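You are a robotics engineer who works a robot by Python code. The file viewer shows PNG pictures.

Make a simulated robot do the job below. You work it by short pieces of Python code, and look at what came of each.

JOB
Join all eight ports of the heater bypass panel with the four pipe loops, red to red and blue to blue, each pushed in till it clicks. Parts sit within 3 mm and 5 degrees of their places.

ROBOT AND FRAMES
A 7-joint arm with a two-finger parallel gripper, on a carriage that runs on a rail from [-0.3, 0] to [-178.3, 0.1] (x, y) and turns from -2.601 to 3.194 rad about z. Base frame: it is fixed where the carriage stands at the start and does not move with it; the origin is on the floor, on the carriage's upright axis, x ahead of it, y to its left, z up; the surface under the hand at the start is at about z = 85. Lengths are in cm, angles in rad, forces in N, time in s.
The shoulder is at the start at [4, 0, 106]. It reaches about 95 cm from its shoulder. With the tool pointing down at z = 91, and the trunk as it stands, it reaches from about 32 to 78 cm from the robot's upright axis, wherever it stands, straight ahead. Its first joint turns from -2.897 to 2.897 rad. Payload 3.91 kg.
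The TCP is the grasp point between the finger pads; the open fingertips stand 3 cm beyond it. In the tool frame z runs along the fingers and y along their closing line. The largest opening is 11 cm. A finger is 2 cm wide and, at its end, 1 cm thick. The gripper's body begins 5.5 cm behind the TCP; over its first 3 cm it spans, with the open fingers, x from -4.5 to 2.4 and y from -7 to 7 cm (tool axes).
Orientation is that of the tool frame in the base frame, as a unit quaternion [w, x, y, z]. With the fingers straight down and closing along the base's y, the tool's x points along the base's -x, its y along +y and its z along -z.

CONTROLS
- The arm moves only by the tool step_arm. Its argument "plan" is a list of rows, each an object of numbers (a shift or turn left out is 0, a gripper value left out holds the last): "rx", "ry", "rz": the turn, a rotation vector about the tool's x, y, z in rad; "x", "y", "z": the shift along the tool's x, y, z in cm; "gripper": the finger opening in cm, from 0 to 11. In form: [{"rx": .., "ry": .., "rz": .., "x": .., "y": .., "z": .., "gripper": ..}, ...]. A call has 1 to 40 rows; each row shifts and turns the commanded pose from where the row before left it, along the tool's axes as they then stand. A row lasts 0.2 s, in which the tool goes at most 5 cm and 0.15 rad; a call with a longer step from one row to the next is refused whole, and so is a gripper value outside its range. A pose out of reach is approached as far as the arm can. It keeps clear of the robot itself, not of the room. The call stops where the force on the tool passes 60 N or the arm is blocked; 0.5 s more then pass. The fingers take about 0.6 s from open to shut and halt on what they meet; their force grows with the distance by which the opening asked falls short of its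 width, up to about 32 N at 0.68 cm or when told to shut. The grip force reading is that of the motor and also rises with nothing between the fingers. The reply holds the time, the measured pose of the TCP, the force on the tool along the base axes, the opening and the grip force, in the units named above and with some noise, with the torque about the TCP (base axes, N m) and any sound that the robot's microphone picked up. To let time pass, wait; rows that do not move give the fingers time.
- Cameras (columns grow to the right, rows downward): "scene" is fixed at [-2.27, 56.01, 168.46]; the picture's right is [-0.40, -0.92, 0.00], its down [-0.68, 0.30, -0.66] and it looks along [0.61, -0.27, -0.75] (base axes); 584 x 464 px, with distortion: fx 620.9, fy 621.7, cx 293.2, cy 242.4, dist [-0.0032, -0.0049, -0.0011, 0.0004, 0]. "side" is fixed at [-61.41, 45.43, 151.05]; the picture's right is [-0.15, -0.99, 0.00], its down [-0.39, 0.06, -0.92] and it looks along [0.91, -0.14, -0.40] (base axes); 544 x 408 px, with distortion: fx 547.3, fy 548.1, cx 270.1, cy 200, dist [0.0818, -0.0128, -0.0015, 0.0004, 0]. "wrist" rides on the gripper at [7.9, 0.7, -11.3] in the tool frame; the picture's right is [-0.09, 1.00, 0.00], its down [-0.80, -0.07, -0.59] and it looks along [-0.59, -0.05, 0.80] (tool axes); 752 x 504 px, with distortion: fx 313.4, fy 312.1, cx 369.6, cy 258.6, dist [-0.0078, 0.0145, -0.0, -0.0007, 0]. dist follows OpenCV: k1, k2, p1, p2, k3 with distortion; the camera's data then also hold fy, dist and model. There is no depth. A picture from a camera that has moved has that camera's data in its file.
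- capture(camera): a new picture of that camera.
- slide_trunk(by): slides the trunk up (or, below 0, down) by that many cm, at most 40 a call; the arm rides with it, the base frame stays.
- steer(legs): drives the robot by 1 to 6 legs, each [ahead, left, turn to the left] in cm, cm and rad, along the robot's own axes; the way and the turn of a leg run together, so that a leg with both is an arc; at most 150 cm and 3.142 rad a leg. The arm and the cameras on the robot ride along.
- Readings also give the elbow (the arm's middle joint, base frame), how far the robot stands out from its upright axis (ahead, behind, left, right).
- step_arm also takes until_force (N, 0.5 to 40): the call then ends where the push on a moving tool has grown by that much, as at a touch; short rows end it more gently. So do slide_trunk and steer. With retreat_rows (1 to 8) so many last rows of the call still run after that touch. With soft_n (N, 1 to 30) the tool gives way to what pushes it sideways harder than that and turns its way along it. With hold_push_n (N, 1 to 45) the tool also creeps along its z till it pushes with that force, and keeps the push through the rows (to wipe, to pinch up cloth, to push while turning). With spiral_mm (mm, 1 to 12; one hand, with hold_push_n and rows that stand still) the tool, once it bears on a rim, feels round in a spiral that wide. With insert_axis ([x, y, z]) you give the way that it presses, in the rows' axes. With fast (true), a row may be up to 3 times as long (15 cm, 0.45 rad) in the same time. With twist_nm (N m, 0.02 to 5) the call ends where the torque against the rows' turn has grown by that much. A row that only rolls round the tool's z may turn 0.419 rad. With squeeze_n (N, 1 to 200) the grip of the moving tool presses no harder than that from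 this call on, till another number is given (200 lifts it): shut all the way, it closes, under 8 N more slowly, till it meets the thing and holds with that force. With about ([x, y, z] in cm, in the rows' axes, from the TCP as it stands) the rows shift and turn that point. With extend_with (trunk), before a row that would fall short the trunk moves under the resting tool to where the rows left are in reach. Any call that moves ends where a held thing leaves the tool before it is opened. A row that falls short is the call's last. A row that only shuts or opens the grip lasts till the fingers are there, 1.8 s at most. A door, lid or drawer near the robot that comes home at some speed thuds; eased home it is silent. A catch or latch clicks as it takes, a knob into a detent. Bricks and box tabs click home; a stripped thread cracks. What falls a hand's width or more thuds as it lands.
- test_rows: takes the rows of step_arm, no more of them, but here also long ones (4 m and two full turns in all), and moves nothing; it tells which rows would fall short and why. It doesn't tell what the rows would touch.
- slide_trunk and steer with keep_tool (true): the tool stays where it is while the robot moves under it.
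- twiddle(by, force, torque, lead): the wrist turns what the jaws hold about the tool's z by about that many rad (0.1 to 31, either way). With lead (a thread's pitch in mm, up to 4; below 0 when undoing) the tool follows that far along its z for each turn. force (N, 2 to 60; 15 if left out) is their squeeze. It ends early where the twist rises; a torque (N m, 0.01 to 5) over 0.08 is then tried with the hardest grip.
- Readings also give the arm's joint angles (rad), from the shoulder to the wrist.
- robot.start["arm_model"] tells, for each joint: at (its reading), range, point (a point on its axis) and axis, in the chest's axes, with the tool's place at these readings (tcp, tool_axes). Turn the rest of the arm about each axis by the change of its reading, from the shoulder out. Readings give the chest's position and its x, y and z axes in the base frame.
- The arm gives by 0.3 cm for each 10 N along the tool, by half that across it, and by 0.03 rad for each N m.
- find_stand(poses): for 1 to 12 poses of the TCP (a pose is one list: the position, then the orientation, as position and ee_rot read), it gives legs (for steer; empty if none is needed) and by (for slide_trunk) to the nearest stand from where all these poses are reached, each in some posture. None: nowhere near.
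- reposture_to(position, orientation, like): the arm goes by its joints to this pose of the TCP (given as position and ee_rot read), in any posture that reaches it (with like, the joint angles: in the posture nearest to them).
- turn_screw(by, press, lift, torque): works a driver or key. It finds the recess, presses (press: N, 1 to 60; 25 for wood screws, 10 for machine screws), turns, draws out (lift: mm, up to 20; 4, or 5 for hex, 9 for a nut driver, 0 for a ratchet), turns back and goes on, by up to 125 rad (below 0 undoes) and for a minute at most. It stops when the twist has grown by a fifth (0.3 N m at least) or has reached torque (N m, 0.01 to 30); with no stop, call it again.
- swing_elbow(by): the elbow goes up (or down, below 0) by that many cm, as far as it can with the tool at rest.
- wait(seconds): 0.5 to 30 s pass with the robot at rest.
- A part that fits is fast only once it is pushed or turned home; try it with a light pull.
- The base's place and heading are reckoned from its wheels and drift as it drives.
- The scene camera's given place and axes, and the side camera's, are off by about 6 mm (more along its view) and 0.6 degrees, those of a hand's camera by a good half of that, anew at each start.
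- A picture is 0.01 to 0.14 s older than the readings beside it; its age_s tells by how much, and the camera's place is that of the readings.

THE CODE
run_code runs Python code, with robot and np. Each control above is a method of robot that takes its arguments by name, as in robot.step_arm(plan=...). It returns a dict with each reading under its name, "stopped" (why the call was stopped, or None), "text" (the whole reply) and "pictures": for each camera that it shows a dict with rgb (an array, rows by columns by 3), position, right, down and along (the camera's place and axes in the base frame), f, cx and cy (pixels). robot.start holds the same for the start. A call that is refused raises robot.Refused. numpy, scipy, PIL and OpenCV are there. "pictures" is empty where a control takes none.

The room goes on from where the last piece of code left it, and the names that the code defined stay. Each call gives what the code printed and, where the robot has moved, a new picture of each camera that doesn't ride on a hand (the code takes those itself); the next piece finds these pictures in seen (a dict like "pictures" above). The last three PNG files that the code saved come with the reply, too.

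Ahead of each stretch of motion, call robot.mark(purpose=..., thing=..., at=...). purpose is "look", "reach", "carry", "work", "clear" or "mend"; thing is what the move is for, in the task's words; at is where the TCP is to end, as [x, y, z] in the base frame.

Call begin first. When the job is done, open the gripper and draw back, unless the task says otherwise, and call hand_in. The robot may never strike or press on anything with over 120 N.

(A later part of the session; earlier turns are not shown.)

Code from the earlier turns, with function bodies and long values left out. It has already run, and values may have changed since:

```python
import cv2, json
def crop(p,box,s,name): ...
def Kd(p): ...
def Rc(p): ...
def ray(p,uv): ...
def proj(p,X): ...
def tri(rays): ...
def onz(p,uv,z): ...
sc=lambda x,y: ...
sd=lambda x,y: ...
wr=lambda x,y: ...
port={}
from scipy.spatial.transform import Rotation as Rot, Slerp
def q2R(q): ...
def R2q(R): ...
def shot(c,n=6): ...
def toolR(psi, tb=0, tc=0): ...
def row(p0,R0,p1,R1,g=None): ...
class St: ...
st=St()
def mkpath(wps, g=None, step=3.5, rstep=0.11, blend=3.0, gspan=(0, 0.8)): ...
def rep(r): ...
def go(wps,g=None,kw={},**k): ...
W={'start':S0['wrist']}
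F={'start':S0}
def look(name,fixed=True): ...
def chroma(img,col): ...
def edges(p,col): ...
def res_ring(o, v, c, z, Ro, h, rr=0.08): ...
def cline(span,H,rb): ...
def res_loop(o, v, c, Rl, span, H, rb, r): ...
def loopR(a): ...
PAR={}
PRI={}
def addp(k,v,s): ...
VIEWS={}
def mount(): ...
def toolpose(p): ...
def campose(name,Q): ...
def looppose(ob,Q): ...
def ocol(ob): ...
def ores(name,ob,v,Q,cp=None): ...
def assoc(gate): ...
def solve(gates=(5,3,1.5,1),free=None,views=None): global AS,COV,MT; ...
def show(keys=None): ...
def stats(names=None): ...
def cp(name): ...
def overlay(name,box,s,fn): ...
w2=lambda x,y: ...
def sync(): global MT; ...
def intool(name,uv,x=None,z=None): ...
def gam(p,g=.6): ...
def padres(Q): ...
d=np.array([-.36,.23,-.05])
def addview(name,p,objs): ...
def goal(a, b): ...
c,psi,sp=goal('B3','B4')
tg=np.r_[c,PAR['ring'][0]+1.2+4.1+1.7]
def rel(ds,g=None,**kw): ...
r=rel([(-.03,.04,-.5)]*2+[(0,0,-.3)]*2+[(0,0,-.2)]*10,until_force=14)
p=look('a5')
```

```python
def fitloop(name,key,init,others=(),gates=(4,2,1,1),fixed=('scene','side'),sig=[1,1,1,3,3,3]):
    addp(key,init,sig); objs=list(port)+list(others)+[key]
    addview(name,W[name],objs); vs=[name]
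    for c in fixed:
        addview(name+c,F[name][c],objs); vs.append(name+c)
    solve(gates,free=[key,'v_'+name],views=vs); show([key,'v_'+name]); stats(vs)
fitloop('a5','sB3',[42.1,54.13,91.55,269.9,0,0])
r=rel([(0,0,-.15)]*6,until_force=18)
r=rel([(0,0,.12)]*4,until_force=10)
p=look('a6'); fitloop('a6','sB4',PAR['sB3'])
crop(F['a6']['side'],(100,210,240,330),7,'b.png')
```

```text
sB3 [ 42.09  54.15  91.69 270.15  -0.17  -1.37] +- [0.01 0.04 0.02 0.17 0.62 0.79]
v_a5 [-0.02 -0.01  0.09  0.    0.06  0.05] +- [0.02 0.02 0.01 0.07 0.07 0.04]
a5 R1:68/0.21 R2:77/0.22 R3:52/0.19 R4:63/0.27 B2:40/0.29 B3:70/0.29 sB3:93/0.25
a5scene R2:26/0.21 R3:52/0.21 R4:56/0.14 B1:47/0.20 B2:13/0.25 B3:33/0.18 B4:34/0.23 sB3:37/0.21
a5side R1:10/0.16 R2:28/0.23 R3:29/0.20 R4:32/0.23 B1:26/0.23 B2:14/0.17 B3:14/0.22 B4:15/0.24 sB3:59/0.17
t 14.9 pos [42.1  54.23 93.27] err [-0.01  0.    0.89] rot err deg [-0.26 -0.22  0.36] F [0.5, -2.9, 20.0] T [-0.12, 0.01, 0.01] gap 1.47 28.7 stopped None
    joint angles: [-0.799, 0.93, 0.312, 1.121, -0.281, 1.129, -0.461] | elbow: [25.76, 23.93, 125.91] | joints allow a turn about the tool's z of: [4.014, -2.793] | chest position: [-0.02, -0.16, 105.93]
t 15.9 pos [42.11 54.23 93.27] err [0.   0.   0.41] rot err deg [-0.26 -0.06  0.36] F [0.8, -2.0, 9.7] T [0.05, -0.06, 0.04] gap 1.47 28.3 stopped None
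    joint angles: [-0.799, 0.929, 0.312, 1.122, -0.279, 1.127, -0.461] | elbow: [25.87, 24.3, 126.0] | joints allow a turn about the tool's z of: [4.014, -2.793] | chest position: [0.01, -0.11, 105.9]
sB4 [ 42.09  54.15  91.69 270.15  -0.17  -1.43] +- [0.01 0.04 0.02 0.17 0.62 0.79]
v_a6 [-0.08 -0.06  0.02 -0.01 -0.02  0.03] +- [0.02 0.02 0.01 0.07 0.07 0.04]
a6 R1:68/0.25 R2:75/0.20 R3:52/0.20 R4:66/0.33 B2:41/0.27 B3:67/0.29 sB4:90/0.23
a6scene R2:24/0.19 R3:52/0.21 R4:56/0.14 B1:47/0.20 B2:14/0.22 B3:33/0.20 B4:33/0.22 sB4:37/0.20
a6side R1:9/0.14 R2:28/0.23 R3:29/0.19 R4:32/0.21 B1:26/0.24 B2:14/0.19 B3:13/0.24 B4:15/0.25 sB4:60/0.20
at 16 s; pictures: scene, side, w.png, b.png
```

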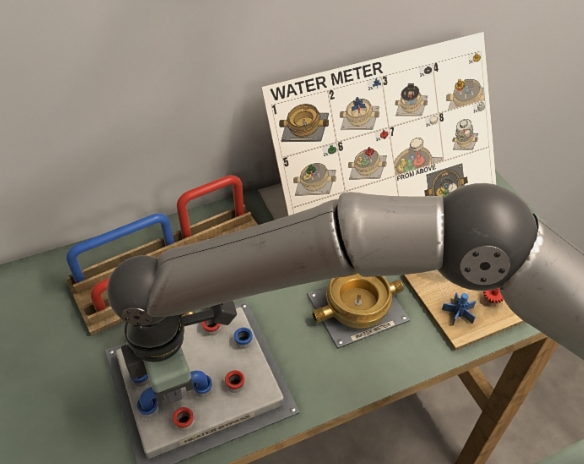

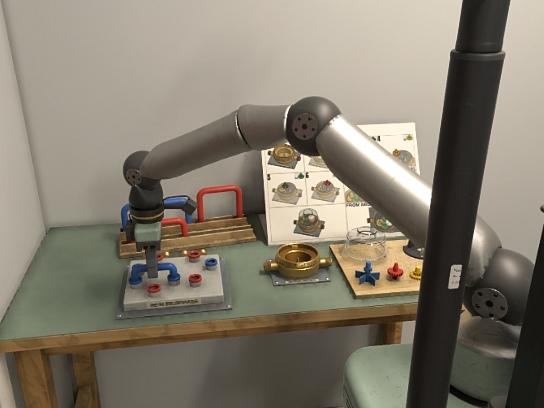

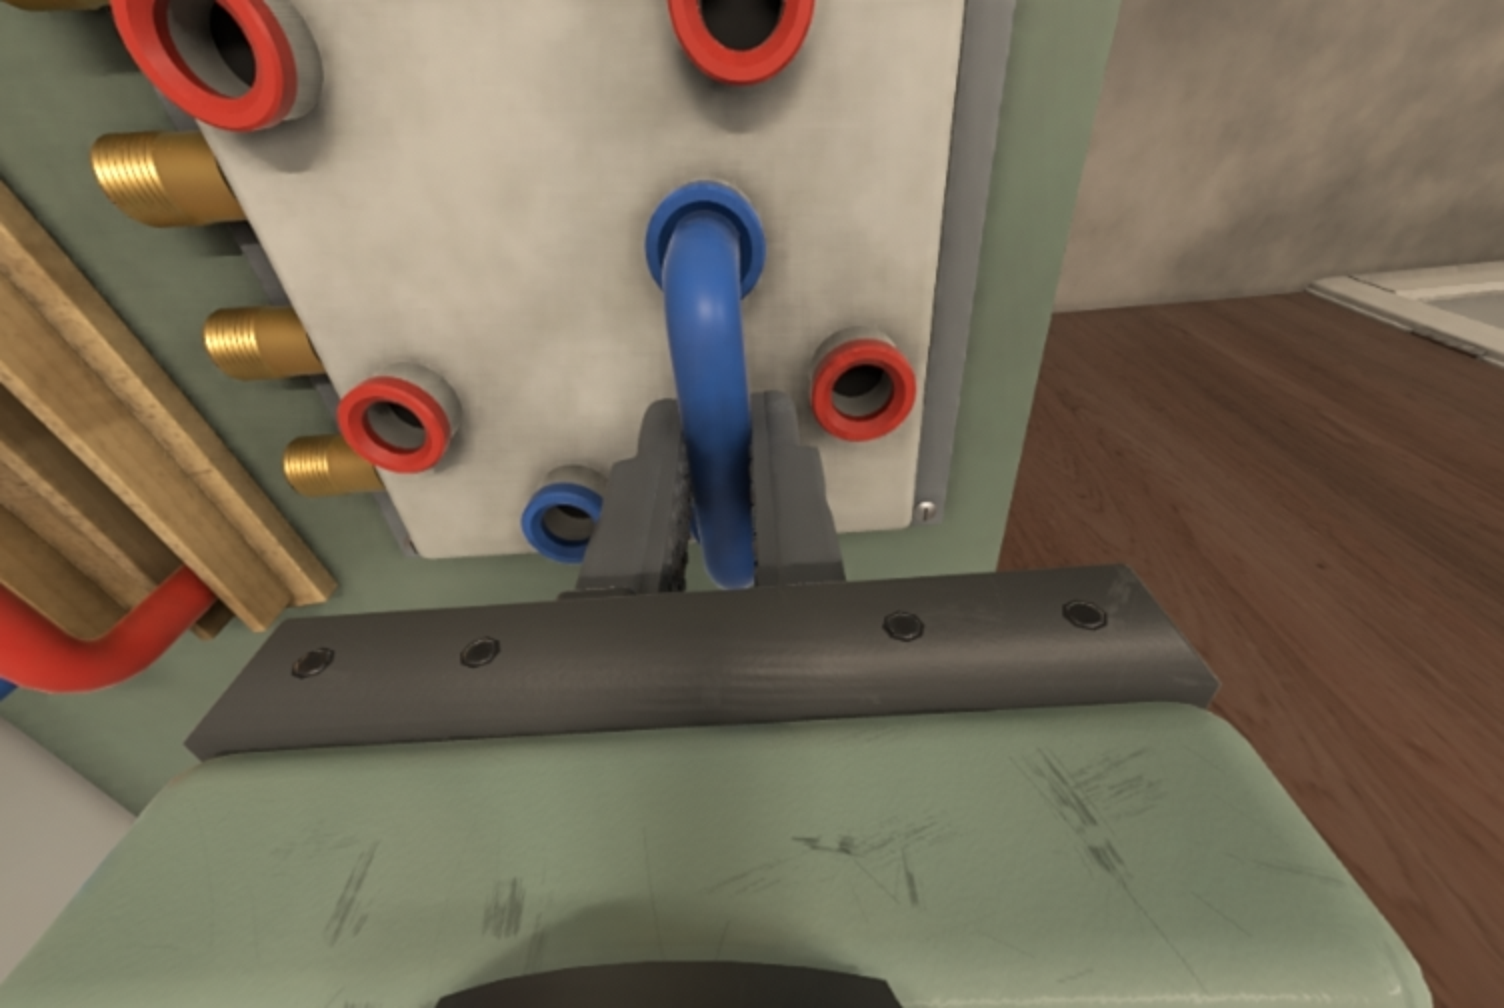

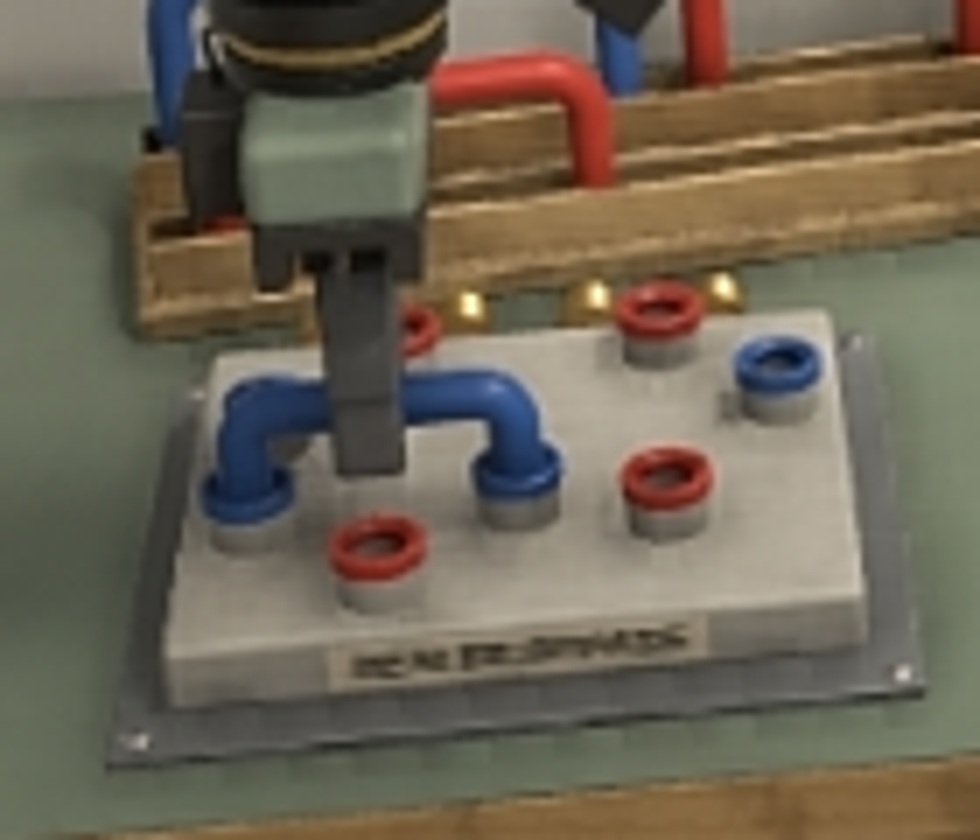

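```python
r=rel([(0,0,.19)]*4+[(0,0,0)]*2)
```

```text
t 17.2 pos [42.11 54.23 93.28] err [ 0.    0.   -0.34] rot err deg [-0.34 -0.14  0.36] F [2.0, -1.9, -8.2] T [0.06, -0.08, 0.0] gap 1.47 28.9 stopped None
    mean force: [1.61, -1.03, -7.37] | joint angles: [-0.798, 0.925, 0.312, 1.126, -0.279, 1.129, -0.461] | elbow: [25.77, 23.9, 125.98] | joints allow a turn about the tool's z of: [4.014, -2.793] | chest position: [-0.0, 0.0, 106.06]
at 17 s; pictures: scene, side
```

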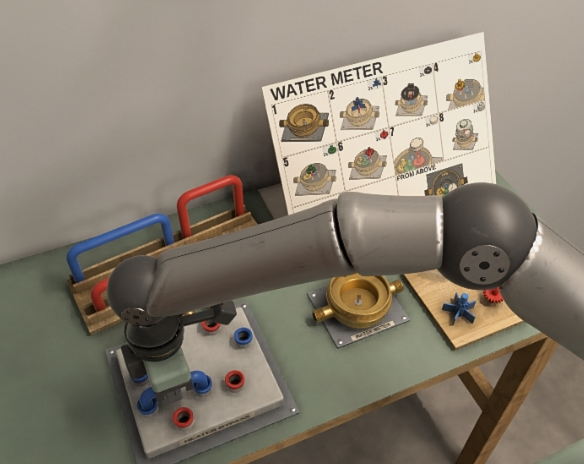

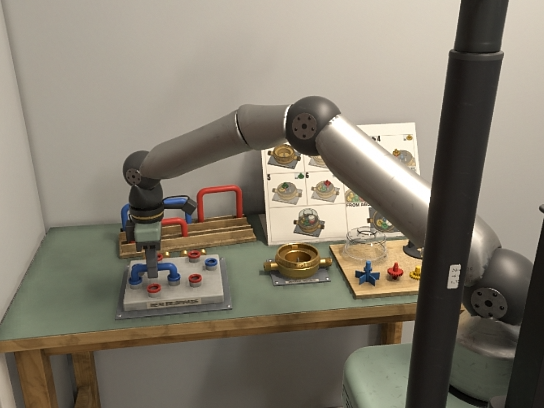

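```python
robot.mark(purpose='clear',thing='small blue pipe loop',at=(st.p+[0,0,4]).tolist())
rel([(0,0,0)],g=3.4)
c=PAR['lR0'][:3].copy(); Rg=toolR(PAR['lR0'][3],25); tg=c-1.75*Rg[:,2]
robot.mark(purpose='reach',thing='low red pipe loop',at=tg.tolist())
go([(st.p+[0,0,5.5],st.R),(tg-7*Rg[:,2],Rg),(tg-3.5*Rg[:,2],Rg)],step=3,blend=2.5)
p=look('b1')
addview('b1',p,list(port)+['lR0','bB0','tR0']); addview('b1side',F['b1']['side'],list(port)+['sB4']); addview('b1scene',F['b1']['scene'],list(port)+['sB4'])
solve((4,2,1,1)); show(['wrist','ring','lR0','bB0','tR0','dim_lR','sB4','v_b1']); stats(['b1','b1side','b1scene'])
def truetool(name):
    o,R=campose(name,PAR); Rm,tm=MT; d=PAR['wrist']; t=tm+Rm@d[:3]; Rr=Rm@cv2.Rodrigues(np.radians(d[3:]))[0]
    Rt=R@Rr.T; return o-Rt@t,Rt
def tsync(name):
    tp,R=truetool(name); print('true tool',tp,'d',tp-st.p,np.degrees(Rot.from_matrix(R@st.R.T).as_rotvec())); st.p,st.R=tp,R
tsync('b1'); print('loop in tool',st.R.T@(PAR['lR0'][:3]-st.p))
overlay('b1',(0,0,752,504),2,'w.png')
```

```text
t 18.6 pos [42.1  54.25 93.3 ] err [-0.01  0.02 -0.32] rot err deg [-0.18 -0.14  0.36] F [0.9, -0.2, -0.6] T [0.01, 0.02, 0.01] gap 3.38 0.1 stopped None
    mean force: [-0.09, -0.54, -0.2] | joint angles: [-0.798, 0.927, 0.312, 1.124, -0.279, 1.131, -0.463] | elbow: [25.81, 23.86, 125.91] | joints allow a turn about the tool's z of: [4.014, -2.793] | chest position: [-0.04, -0.02, 106.08]
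t 21.1 pos [60.87 53.92 96.94] err [-0.02  0.04  0.01] rot err deg [-0.28  0.1   0.17] F [-0.1, 0.1, 0.3] T [0.0, 0.04, 0.0] gap 3.38 0.0 stopped None
    joint angles: [-0.773, 1.115, 0.178, 0.677, -0.506, 1.061, -0.686] | elbow: [29.14, 25.56, 119.35] | joints allow a turn about the tool's z of: [4.014, -2.443] | chest position: [-0.04, -0.02, 106.08]
wrist [ 0.3   0.1  -0.02 -0.12  0.4   0.05] +- [0.02 0.04 0.1  0.08 0.07 0.07]
ring [89.3   1.4   0.56] +- [0.11 0.01 0.01]
lR0 [ 63.1   54.16  92.22 277.     0.    -0.56] +- [0.06 0.07 0.12 0.12 0.05 0.54]
bB0 [ 70.41  54.56  94.26 277.06  -0.    -1.1 ] +- [0.08 0.07 0.12 0.16 0.05 1.48]
tR0 [ 72.34  38.1   96.45 277.09   0.    -0.08] +- [0.09 0.06 0.12 0.24 0.05 0.53]
dim_lR [13.05  6.4   1.82] +- [0.04 0.5  0.05]
sB4 [ 42.07  54.12  91.75 270.22  -0.03  -1.24] +- [0.04 0.07 0.11 0.19 0.47 0.71]
v_b1 [ 0.02 -0.05  0.01 -0.01  0.04  0.06] +- [0.04 0.04 0.03 0.09 0.08 0.07]
b1 R1:78/0.29 R2:67/0.55 lR0:250/0.18 B2:75/0.15 B4:37/0.07 bB0:280/0.17
b1side R1:27/0.21 R2:29/0.19 R3:29/0.16 R4:32/0.17 B1:26/0.21 B2:14/0.30 B3:14/0.21 B4:16/0.14 sB4:83/0.17
b1scene R1:50/0.20 R2:48/0.17 R3:52/0.15 R4:56/0.12 B1:47/0.18 B2:51/0.17 B3:33/0.21 B4:34/0.16 sB4:112/0.12
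true tool [60.97 53.99 96.8 ] d [ 0.08  0.11 -0.13] [-0.23  0.29  0.12]
loop in tool [ 0.08 -0.03  5.05]
at 21 s; pictures: scene, side, w.png
```

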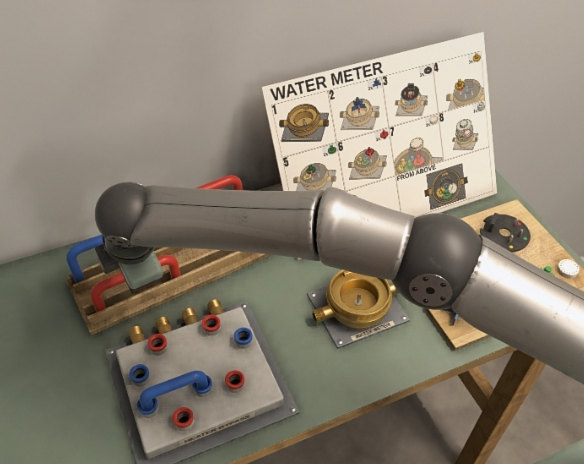

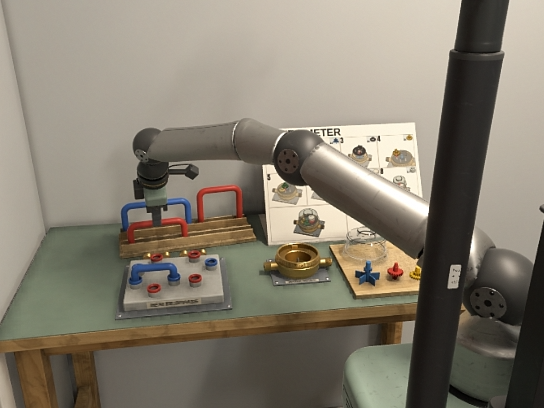

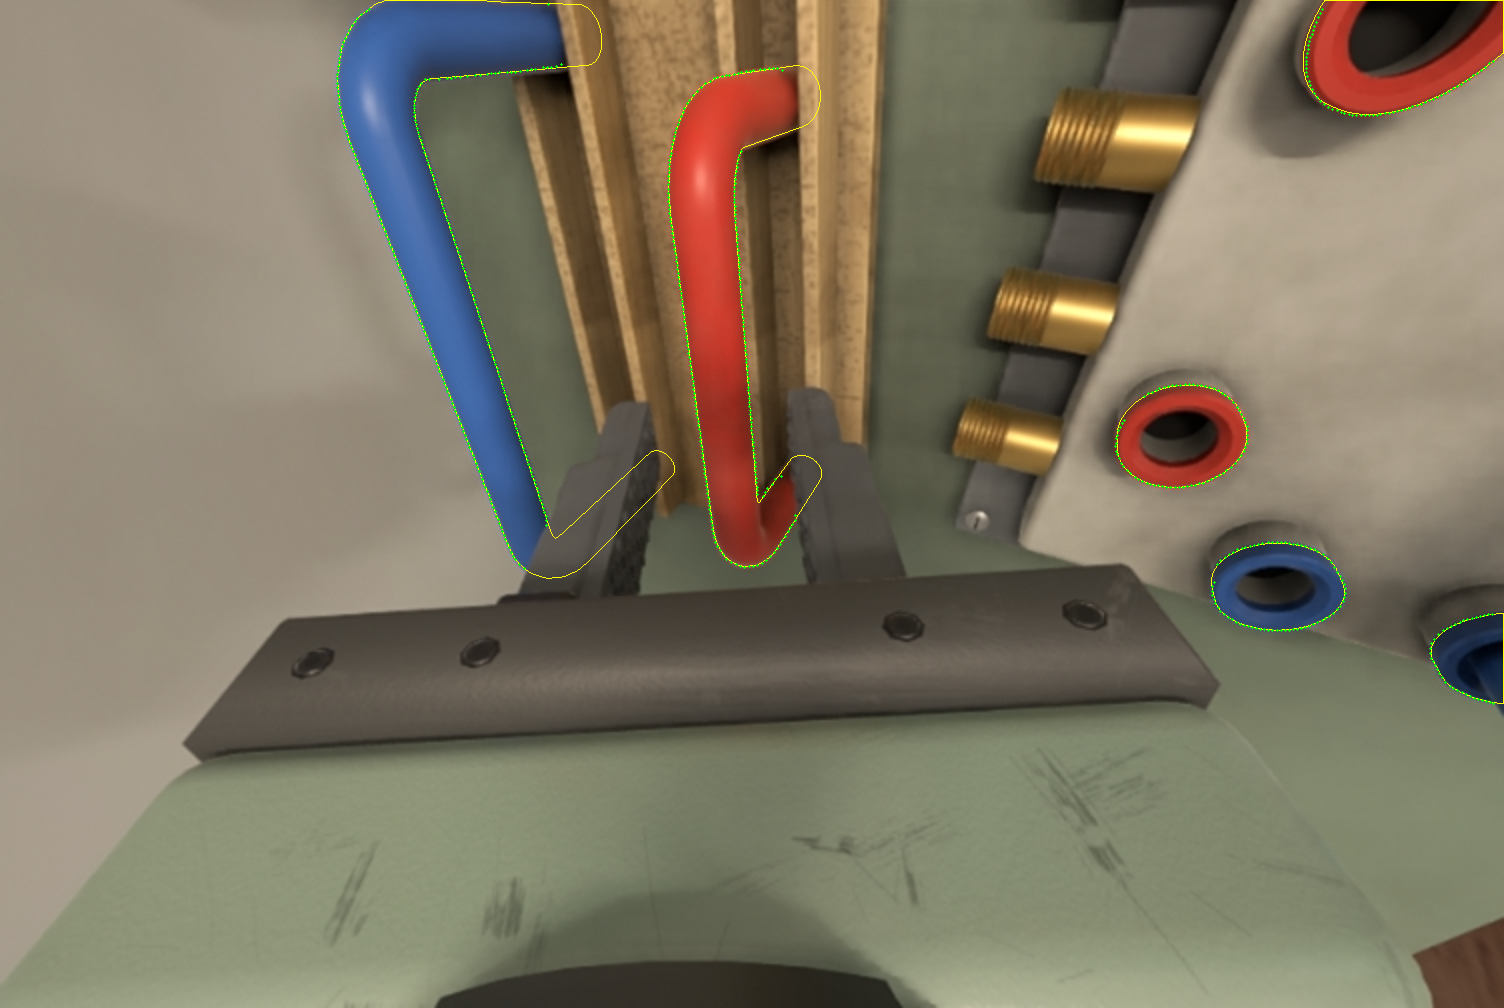

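```python
c=PAR['lR0'][:3].copy(); Rg=toolR(277.03,25); tg=c-1.75*Rg[:,2]
go([(tg,Rg)],g=3.0,step=1.5)
p=look('b2',fixed=False); addview('b2',p,list(port)+['lR0','bB0']); solve((3,1.5,1),free=['v_b2'],views=['b2']); tsync('b2')
d=st.R.T@(c-st.p); print('loop in tool',d)
if abs(d[1])<.3:
    dd=np.array([0,d[1] if abs(d[1])>.07 else 0,0])
    r=robot.step_arm(plan=[dict(y=float(dd[1]),gripper=2.3),dict(gripper=1.6),dict(gripper=0)]); st.g=0; st.p=st.p+st.R@dd; rep(r)
    p=look('b3'); fitloop('b3','lR1',PAR['lR0'],others=['bB0']); tsync('b3'); print('loop in tool',st.R.T@(PAR['lR1'][:3]-st.p))
    overlay('b3',(0,0,752,504),2,'w.png')
```

```text
t 22.3 pos [62.18 54.01 93.88] err [-0.19 -0.06  0.07] rot err deg [-0.28  0.1   0.22] F [0.6, 0.2, 0.6] T [-0.02, -0.04, 0.02] gap 3.09 0.1 stopped None
    joint angles: [-0.768, 1.189, 0.176, 0.609, -0.506, 1.051, -0.702] | elbow: [29.84, 25.97, 116.54] | joints allow a turn about the tool's z of: [3.84, -2.443] | chest position: [-0.04, -0.02, 106.08]
true tool [62.2  54.01 93.84] d [-0.17 -0.07  0.04] [-0.33  0.3   0.15]
loop in tool [-0.05 -0.16  1.86]
t 23.7 pos [62.38 54.03 93.91] err [ 0.04  0.   -0.  ] rot err deg [ 0.56 -0.5   0.1 ] F [-0.1, 0.1, 0.0] T [0.03, -0.01, 0.0] gap 1.47 28.7 stopped None
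    mean force: [0.23, 0.05, -0.32] | joint angles: [-0.764, 1.187, 0.176, 0.616, -0.506, 1.038, -0.7] | elbow: [30.18, 25.86, 116.7] | joints allow a turn about the tool's z of: [3.84, -2.443] | chest position: [-0.04, -0.02, 106.08]
lR1 [ 63.11  54.2   92.2  276.58  -0.55   0.65] +- [0.02 0.02 0.03 0.19 0.29 0.99]
v_b3 [-0.01 -0.08  0.03  0.11  0.01  0.03] +- [0.02 0.02 0.01 0.05 0.06 0.03]
b3 R1:98/0.19 R2:22/0.49 lR1:215/0.31 B2:96/0.15 bB0:308/0.16
b3scene R1:50/0.19 R2:48/0.19 R3:52/0.18 R4:56/0.11 lR1:125/0.25 B1:47/0.17 B2:51/0.17 B3:37/0.25 B4:41/0.19 bB0:110/0.16
b3side R1:27/0.21 R2:28/0.21 R3:29/0.19 R4:32/0.18 lR1:125/0.25 B1:26/0.21 B2:18/0.51 B3:21/0.20 B4:23/0.18 bB0:130/0.16
true tool [62.31 54.03 93.88] d [-0.03  0.   -0.03] [ 0.51 -0.35 -0.05]
loop in tool [-0.07 -0.02  1.86]
at 24 s; pictures: scene, side, w.png
```

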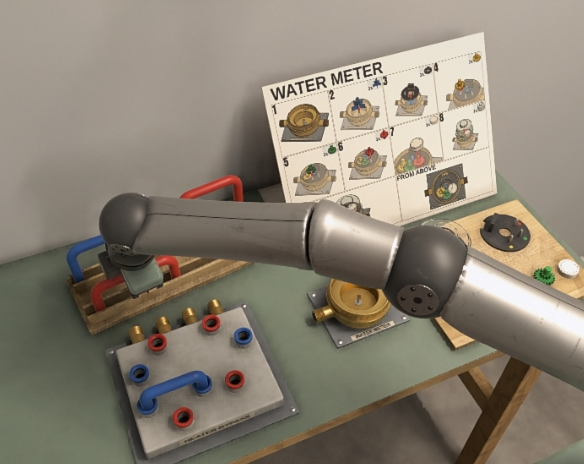

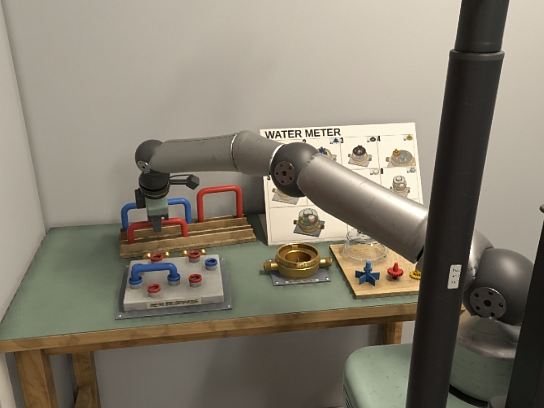

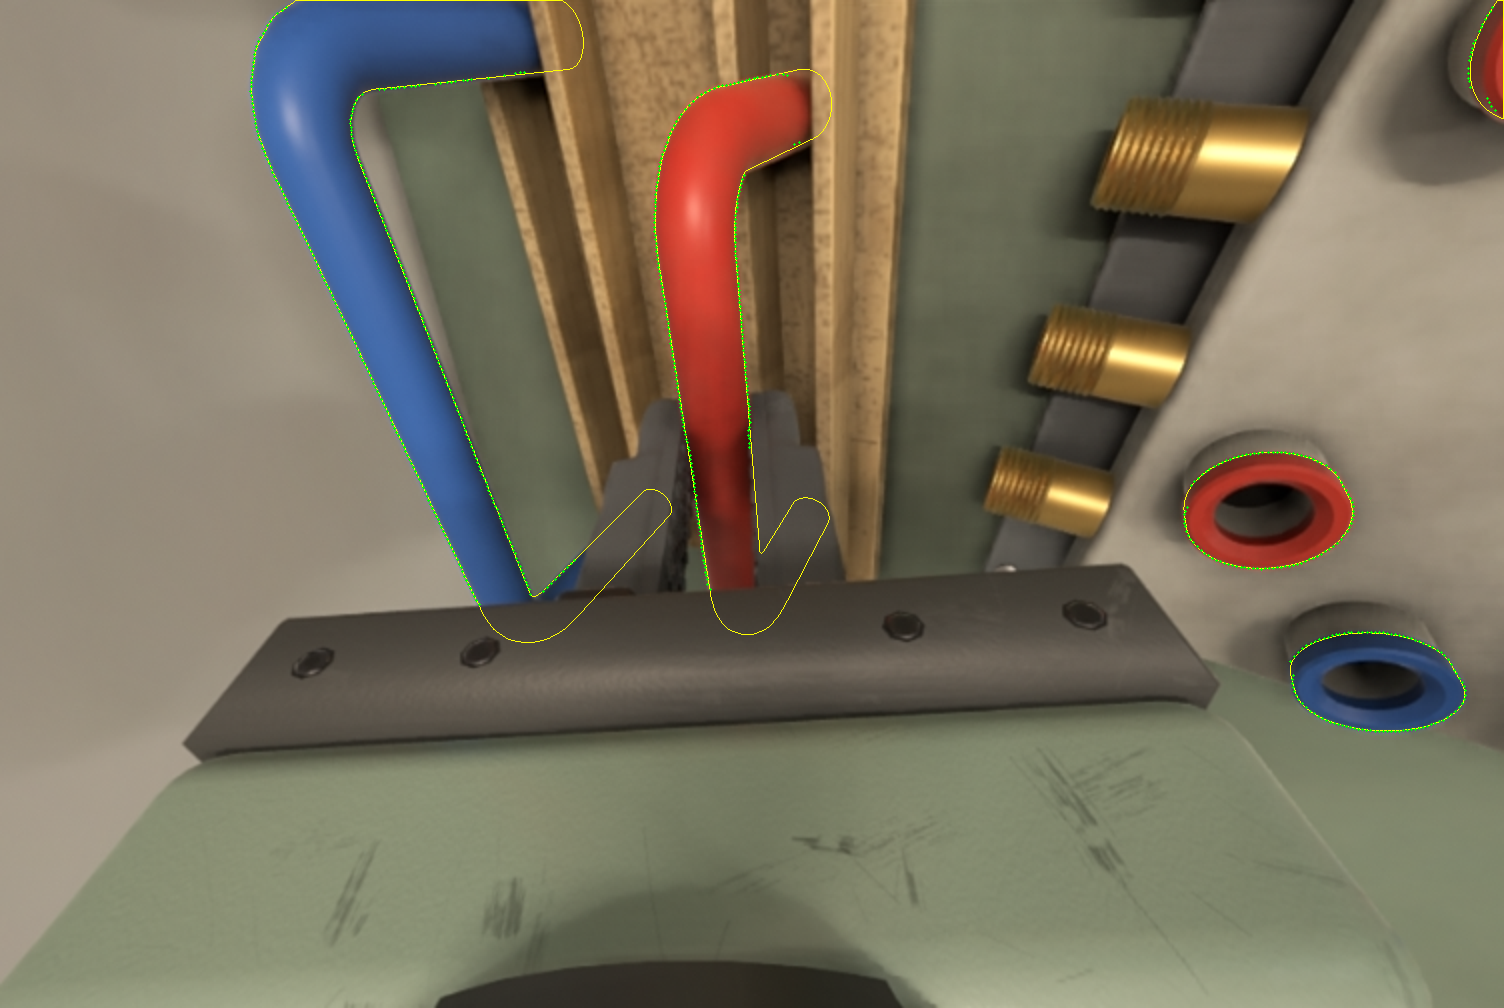

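```python
def hold(key):
    st.hc=st.R.T@(PAR[key][:3]-st.p); st.hR=st.R.T@loopR(PAR[key][3:])
def lp(c,psi):
    R=loopR([psi,0,0])@st.hR.T; return np.array(c,float)-R@st.hc,R
hold('lR1')
c,psi,sp=goal('R1','R4'); print(c,psi,sp); c0=PAR['lR1'][:3]; zt=PAR['ring'][0]+1.3+6.4
robot.mark(purpose='carry',thing='low red pipe loop',at=lp(np.r_[c,zt-2.9],psi)[0].tolist())
go([(st.p+[0,0,5],st.R),lp([c[0]+6,c[1],zt+3.2],psi-25),lp([c[0],c[1],zt+3],psi),lp(np.r_[c,zt],psi)],step=3,rstep=.12,blend=2.2)
p=look('b4')
addp('lR2',np.r_[c,zt,psi,0,0],[1,1,1,3,3,3]); objs=list(port)+['sB4','lR2']
addview('b4',p,objs);addview('b4scene',F['b4']['scene'],objs);addview('b4side',F['b4']['side'],objs)
solve((4,2,1,1)); show(['wrist','ring','dim_lR','lR2','v_b4']); stats(['b4','b4scene','b4side']); print(goal('R1','R4'))
def feet(key,a,b):
    s,H,_=PAR['dim_'+key[:2]]; c,R=looppose(key,PAR)
    for sg,k in((1,a),(-1,b)): print('foot-port',k,c+R@[sg*s/2,0,-H]-np.r_[PAR[k],PAR['ring'][0]])
feet('lR2','R1','R4'); tsync('b4')
overlay('b4',(0,0,752,504),2,'w.png');overlay('b4scene',(80,280,280,464),5,'a.png');overlay('b4side',(100,190,240,330),7,'b.png')
```

```text
[44.79 54.1 ] 359.9174506244329 13.070383634944129
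t 27.4 pos [44.94 53.4  98.76] err [0.06 0.09 0.08] rot err deg [-0.05 -0.28  0.22] F [-0.3, -0.6, -0.2] T [0.0, 0.04, -0.03] gap 1.47 28.0 stopped None
    joint angles: [-0.354, 0.862, 0.808, 1.379, -0.429, 0.78, -2.035] | elbow: [31.63, 13.05, 129.0] | joints allow a turn about the tool's z of: [5.934, -1.222] | chest position: [-0.05, -0.03, 106.08]
wrist [ 0.31  0.09 -0.1  -0.15  0.42  0.06] +- [0.02 0.04 0.07 0.06 0.06 0.06]
ring [89.4   1.4   0.56] +- [0.09 0.   0.01]
dim_lR [13.06  6.19  1.81] +- [0.03 0.09 0.02]
lR2 [ 44.95  54.07  97.31 360.42   0.12  -0.61] +- [0.03 0.05 0.09 0.15 0.28 0.31]
v_b4 [ 0.05 -0.08  0.06 -0.07  0.07 -0.01] +- [0.04 0.04 0.03 0.09 0.08 0.07]
b4 R1:58/0.51 R2:90/0.16 R3:51/0.35 R4:11/0.56 lR2:202/0.28 B1:85/0.35 B2:15/0.23 B3:41/0.35 sB4:56/0.26
b4scene R2:22/0.17 R3:52/0.20 R4:48/0.17 lR2:119/0.16 B1:47/0.20 B2:50/0.16 B3:33/0.23 B4:34/0.17 sB4:79/0.11
b4side R1:14/0.21 R2:29/0.20 R3:29/0.20 R4:32/0.16 lR2:78/0.24 B1:26/0.22 B2:14/0.34 B3:15/0.24 B4:15/0.12 sB4:61/0.16
(array([44.76, 54.08]), np.float64(359.9506766248805), np.float64(13.05490550915128))
foot-port R1 [ 0.18 -0.01  1.71]
foot-port R4 [ 0.18 -0.12  1.74]
true tool [44.97 53.41 98.8 ] d [0.08 0.1  0.12] [-0.15 -0.28  0.2 ]
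at 27 s; pictures: scene, side, w.png, a.png, b.png
```

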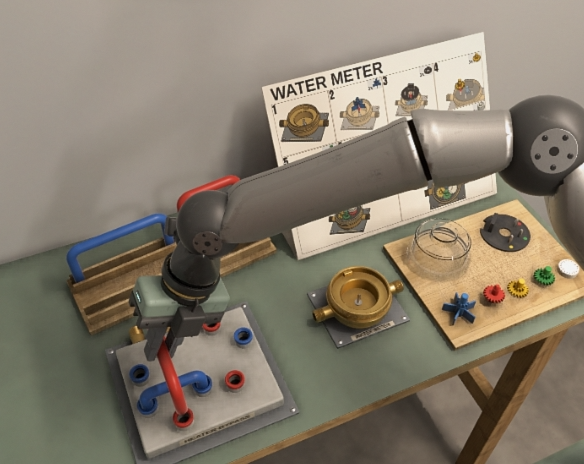

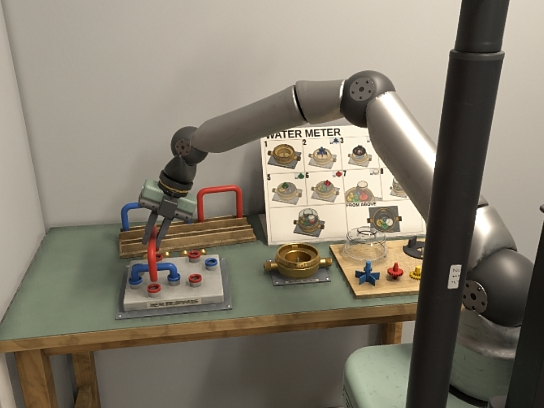

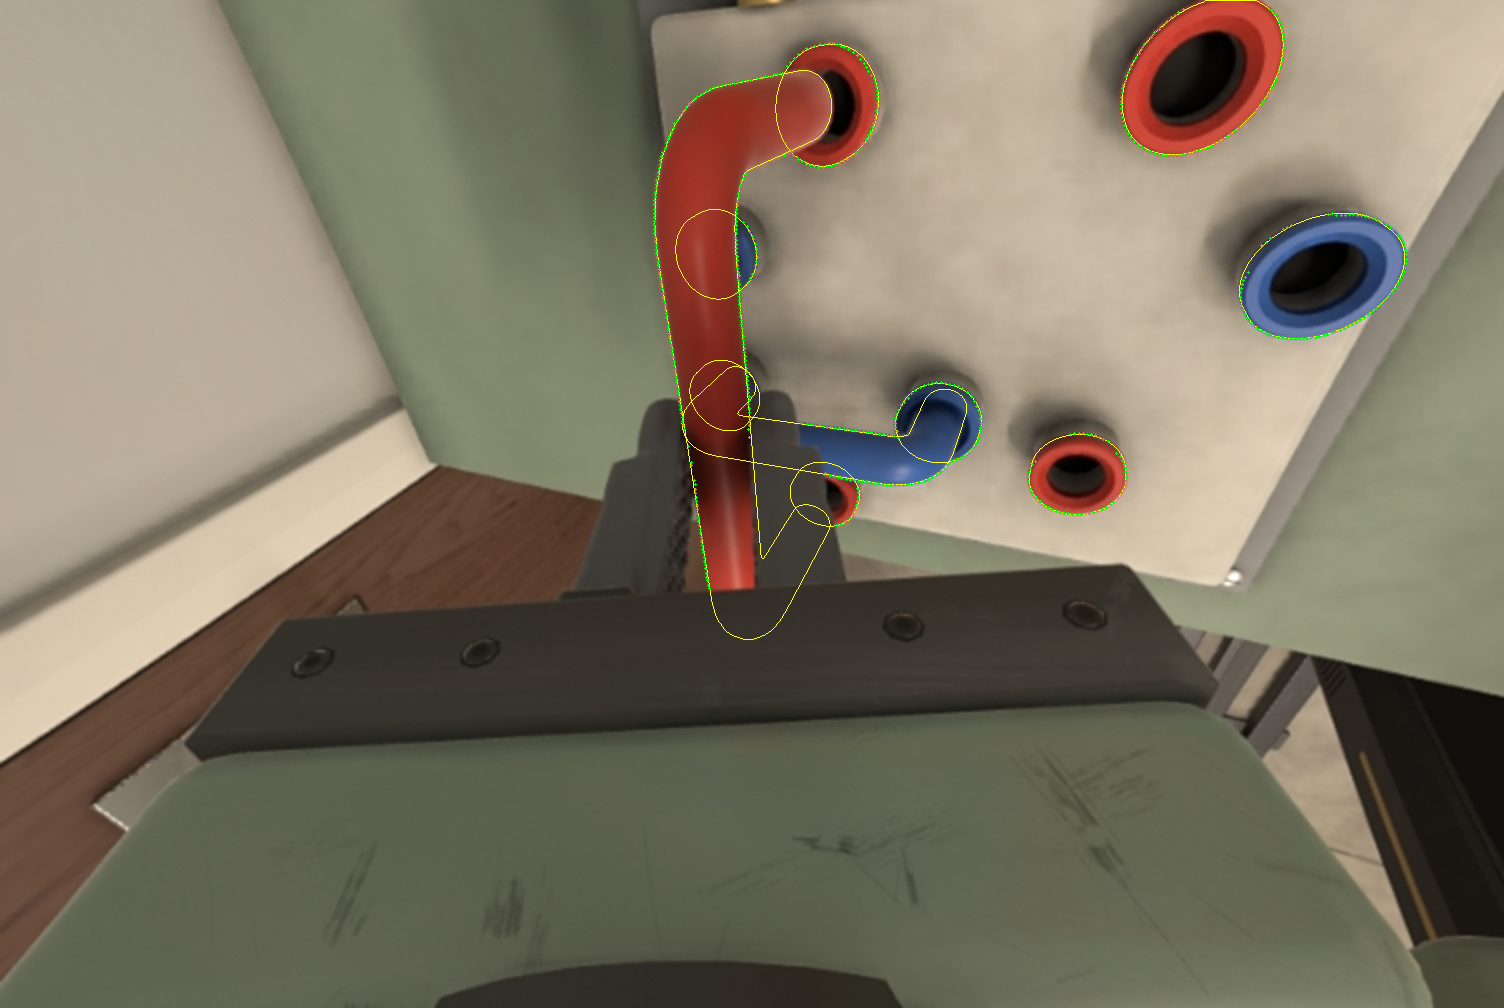

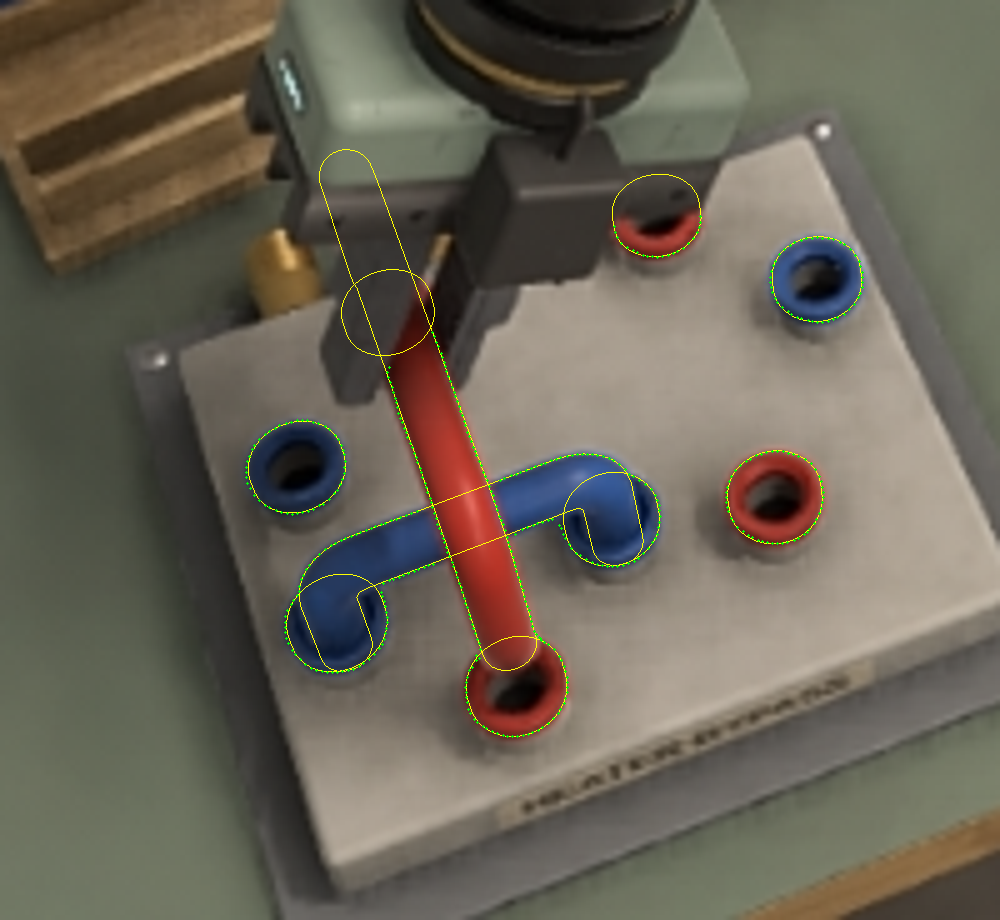

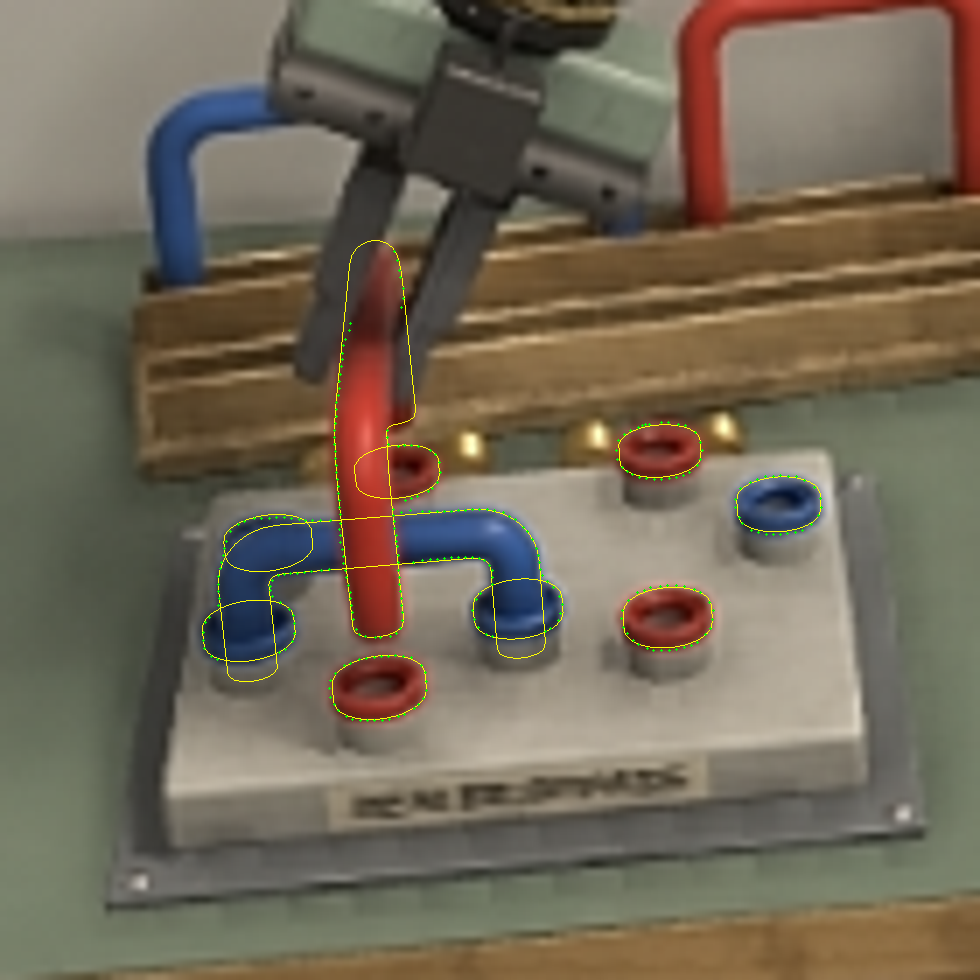

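```python
def feet(key,a,b):
    s,H,_=PAR['dim_'+key[:2]]; c,R=looppose(key,PAR)
    o=np.array([c+R@[sg*s/2,0,-H]-np.r_[PAR[k],PAR['ring'][0]] for sg,k in((1,a),(-1,b))]); print('foot-port',o[0],o[1]); return o
hold('lR2'); c,psi,sp=goal('R1','R4'); zt=PAR['ring'][0]+.55+PAR['dim_lR'][1]
go([lp(np.r_[c,zt],psi)],step=1)
p=look('b5'); fitloop('b5','lR3',np.r_[c,zt,psi,0,0],others=['sB4']); o=feet('lR3','R1','R4'); tsync('b5')
m=o.mean(0)
if np.abs(o[:,:2]-m[:2]).max()<.08 and np.abs(m[:2]).max()<.25:
    robot.mark(purpose='work',thing='low red pipe loop',at=(st.p-[m[0],m[1],m[2]+1.65]).tolist())
    r=rel([(-m[0]/2,-m[1]/2,-.25)]*2+[(0,0,-.3)]*3+[(0,0,-.2)]*9,until_force=18)
    p=look('b6'); fitloop('b6','lR4',np.r_[c,(st.p+st.R@st.hc)[2],psi,0,0],others=['sB4']); feet('lR4','R1','R4'); feet('sB4','B3','B4')
    crop(F['b6']['side'],(100,200,240,330),7,'b.png')
```

```text
t 28.3 pos [44.63 53.22 97.52] err [-0.13 -0.17 -0.1 ] rot err deg [-0.07 -0.12 -0.03] F [1.1, -0.2, 0.1] T [0.0, -0.02, -0.01] gap 1.47 28.6 stopped None
    joint angles: [-0.358, 0.869, 0.796, 1.405, -0.44, 0.737, -2.019] | elbow: [31.82, 13.48, 128.32] | joints allow a turn about the tool's z of: [5.934, -1.222] | chest position: [-0.04, -0.01, 106.08]
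lR3 [ 44.76  54.11  96.01 359.87   0.02  -0.35] +- [0.02 0.01 0.03 0.13 0.3  0.37]
v_b5 [ 0.03 -0.09 -0.08 -0.03  0.1  -0.04] +- [0.03 0.03 0.02 0.08 0.08 0.06]
b5 R1:62/0.43 R2:90/0.17 R3:59/0.34 R4:9/0.52 lR3:202/0.30 B1:88/0.46 B3:45/0.29 sB4:48/0.22
b5scene R3:52/0.19 R4:46/0.17 lR3:110/0.17 B1:47/0.20 B2:49/0.19 B3:33/0.20 B4:34/0.21 sB4:80/0.14
b5side R1:10/0.27 R2:29/0.21 R3:29/0.20 R4:26/0.23 lR3:72/0.22 B1:26/0.22 B2:14/0.49 B3:14/0.25 B4:15/0.16 sB4:60/0.17
foot-port [ 0.01 -0.01  0.42] [0.01 0.01 0.43]
true tool [44.77 53.41 97.49] d [ 0.01  0.02 -0.13] [-0.18 -0.02 -0.08]
t 31.7 pos [44.63 53.31 95.63] err [-0.13 -0.11  1.34] rot err deg [ 0.47 -0.08 -0.06] F [-0.5, -0.7, 3.5] T [0.08, 0.02, 0.04] gap 1.47 28.2 stopped stopped in row 14: the force on the tool changed by as much as was asked; the commanded pose now lies on the row's line, as far along as the tool got
    joint angles: [-0.358, 0.892, 0.784, 1.426, -0.452, 0.691, -2.018] | elbow: [32.19, 13.41, 127.85] | joints allow a turn about the tool's z of: [5.934, -1.222] | chest position: [-0.05, -0.03, 106.06] | heard: snap | stopped in row 14: the force on the tool changed by as much as was asked; the commanded pose now lies on the row's line, as far along as the tool got
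lR4 [ 44.76  54.05  94.06 359.86  -0.08   0.08] +- [0.02 0.01 0.03 0.15 0.33 0.62]
v_b6 [ 0.06 -0.06 -0.14 -0.01  0.01  0.05] +- [0.02 0.02 0.01 0.08 0.07 0.05]
b6 R1:67/0.33 R2:101/0.18 R3:53/0.38 lR4:191/0.27 B1:96/0.34 B2:24/0.30 B3:47/0.31 sB4:36/0.17
b6scene R3:52/0.21 R4:46/0.22 lR4:95/0.15 B1:47/0.21 B2:47/0.30 B3:32/0.17 B4:33/0.15 sB4:75/0.15
b6side R2:28/0.22 R3:29/0.19 R4:18/0.22 lR4:61/0.23 B1:26/0.21 B2:14/0.53 B3:14/0.25 B4:16/0.16 sB4:58/0.16
foot-port [ 0.01 -0.03 -1.52] [ 0.01 -0.01 -1.54]
foot-port [-0.08 -0.02 -1.59] [-0.11  0.   -1.61]
at 32 s; pictures: scene, side, w.png, b.png
```

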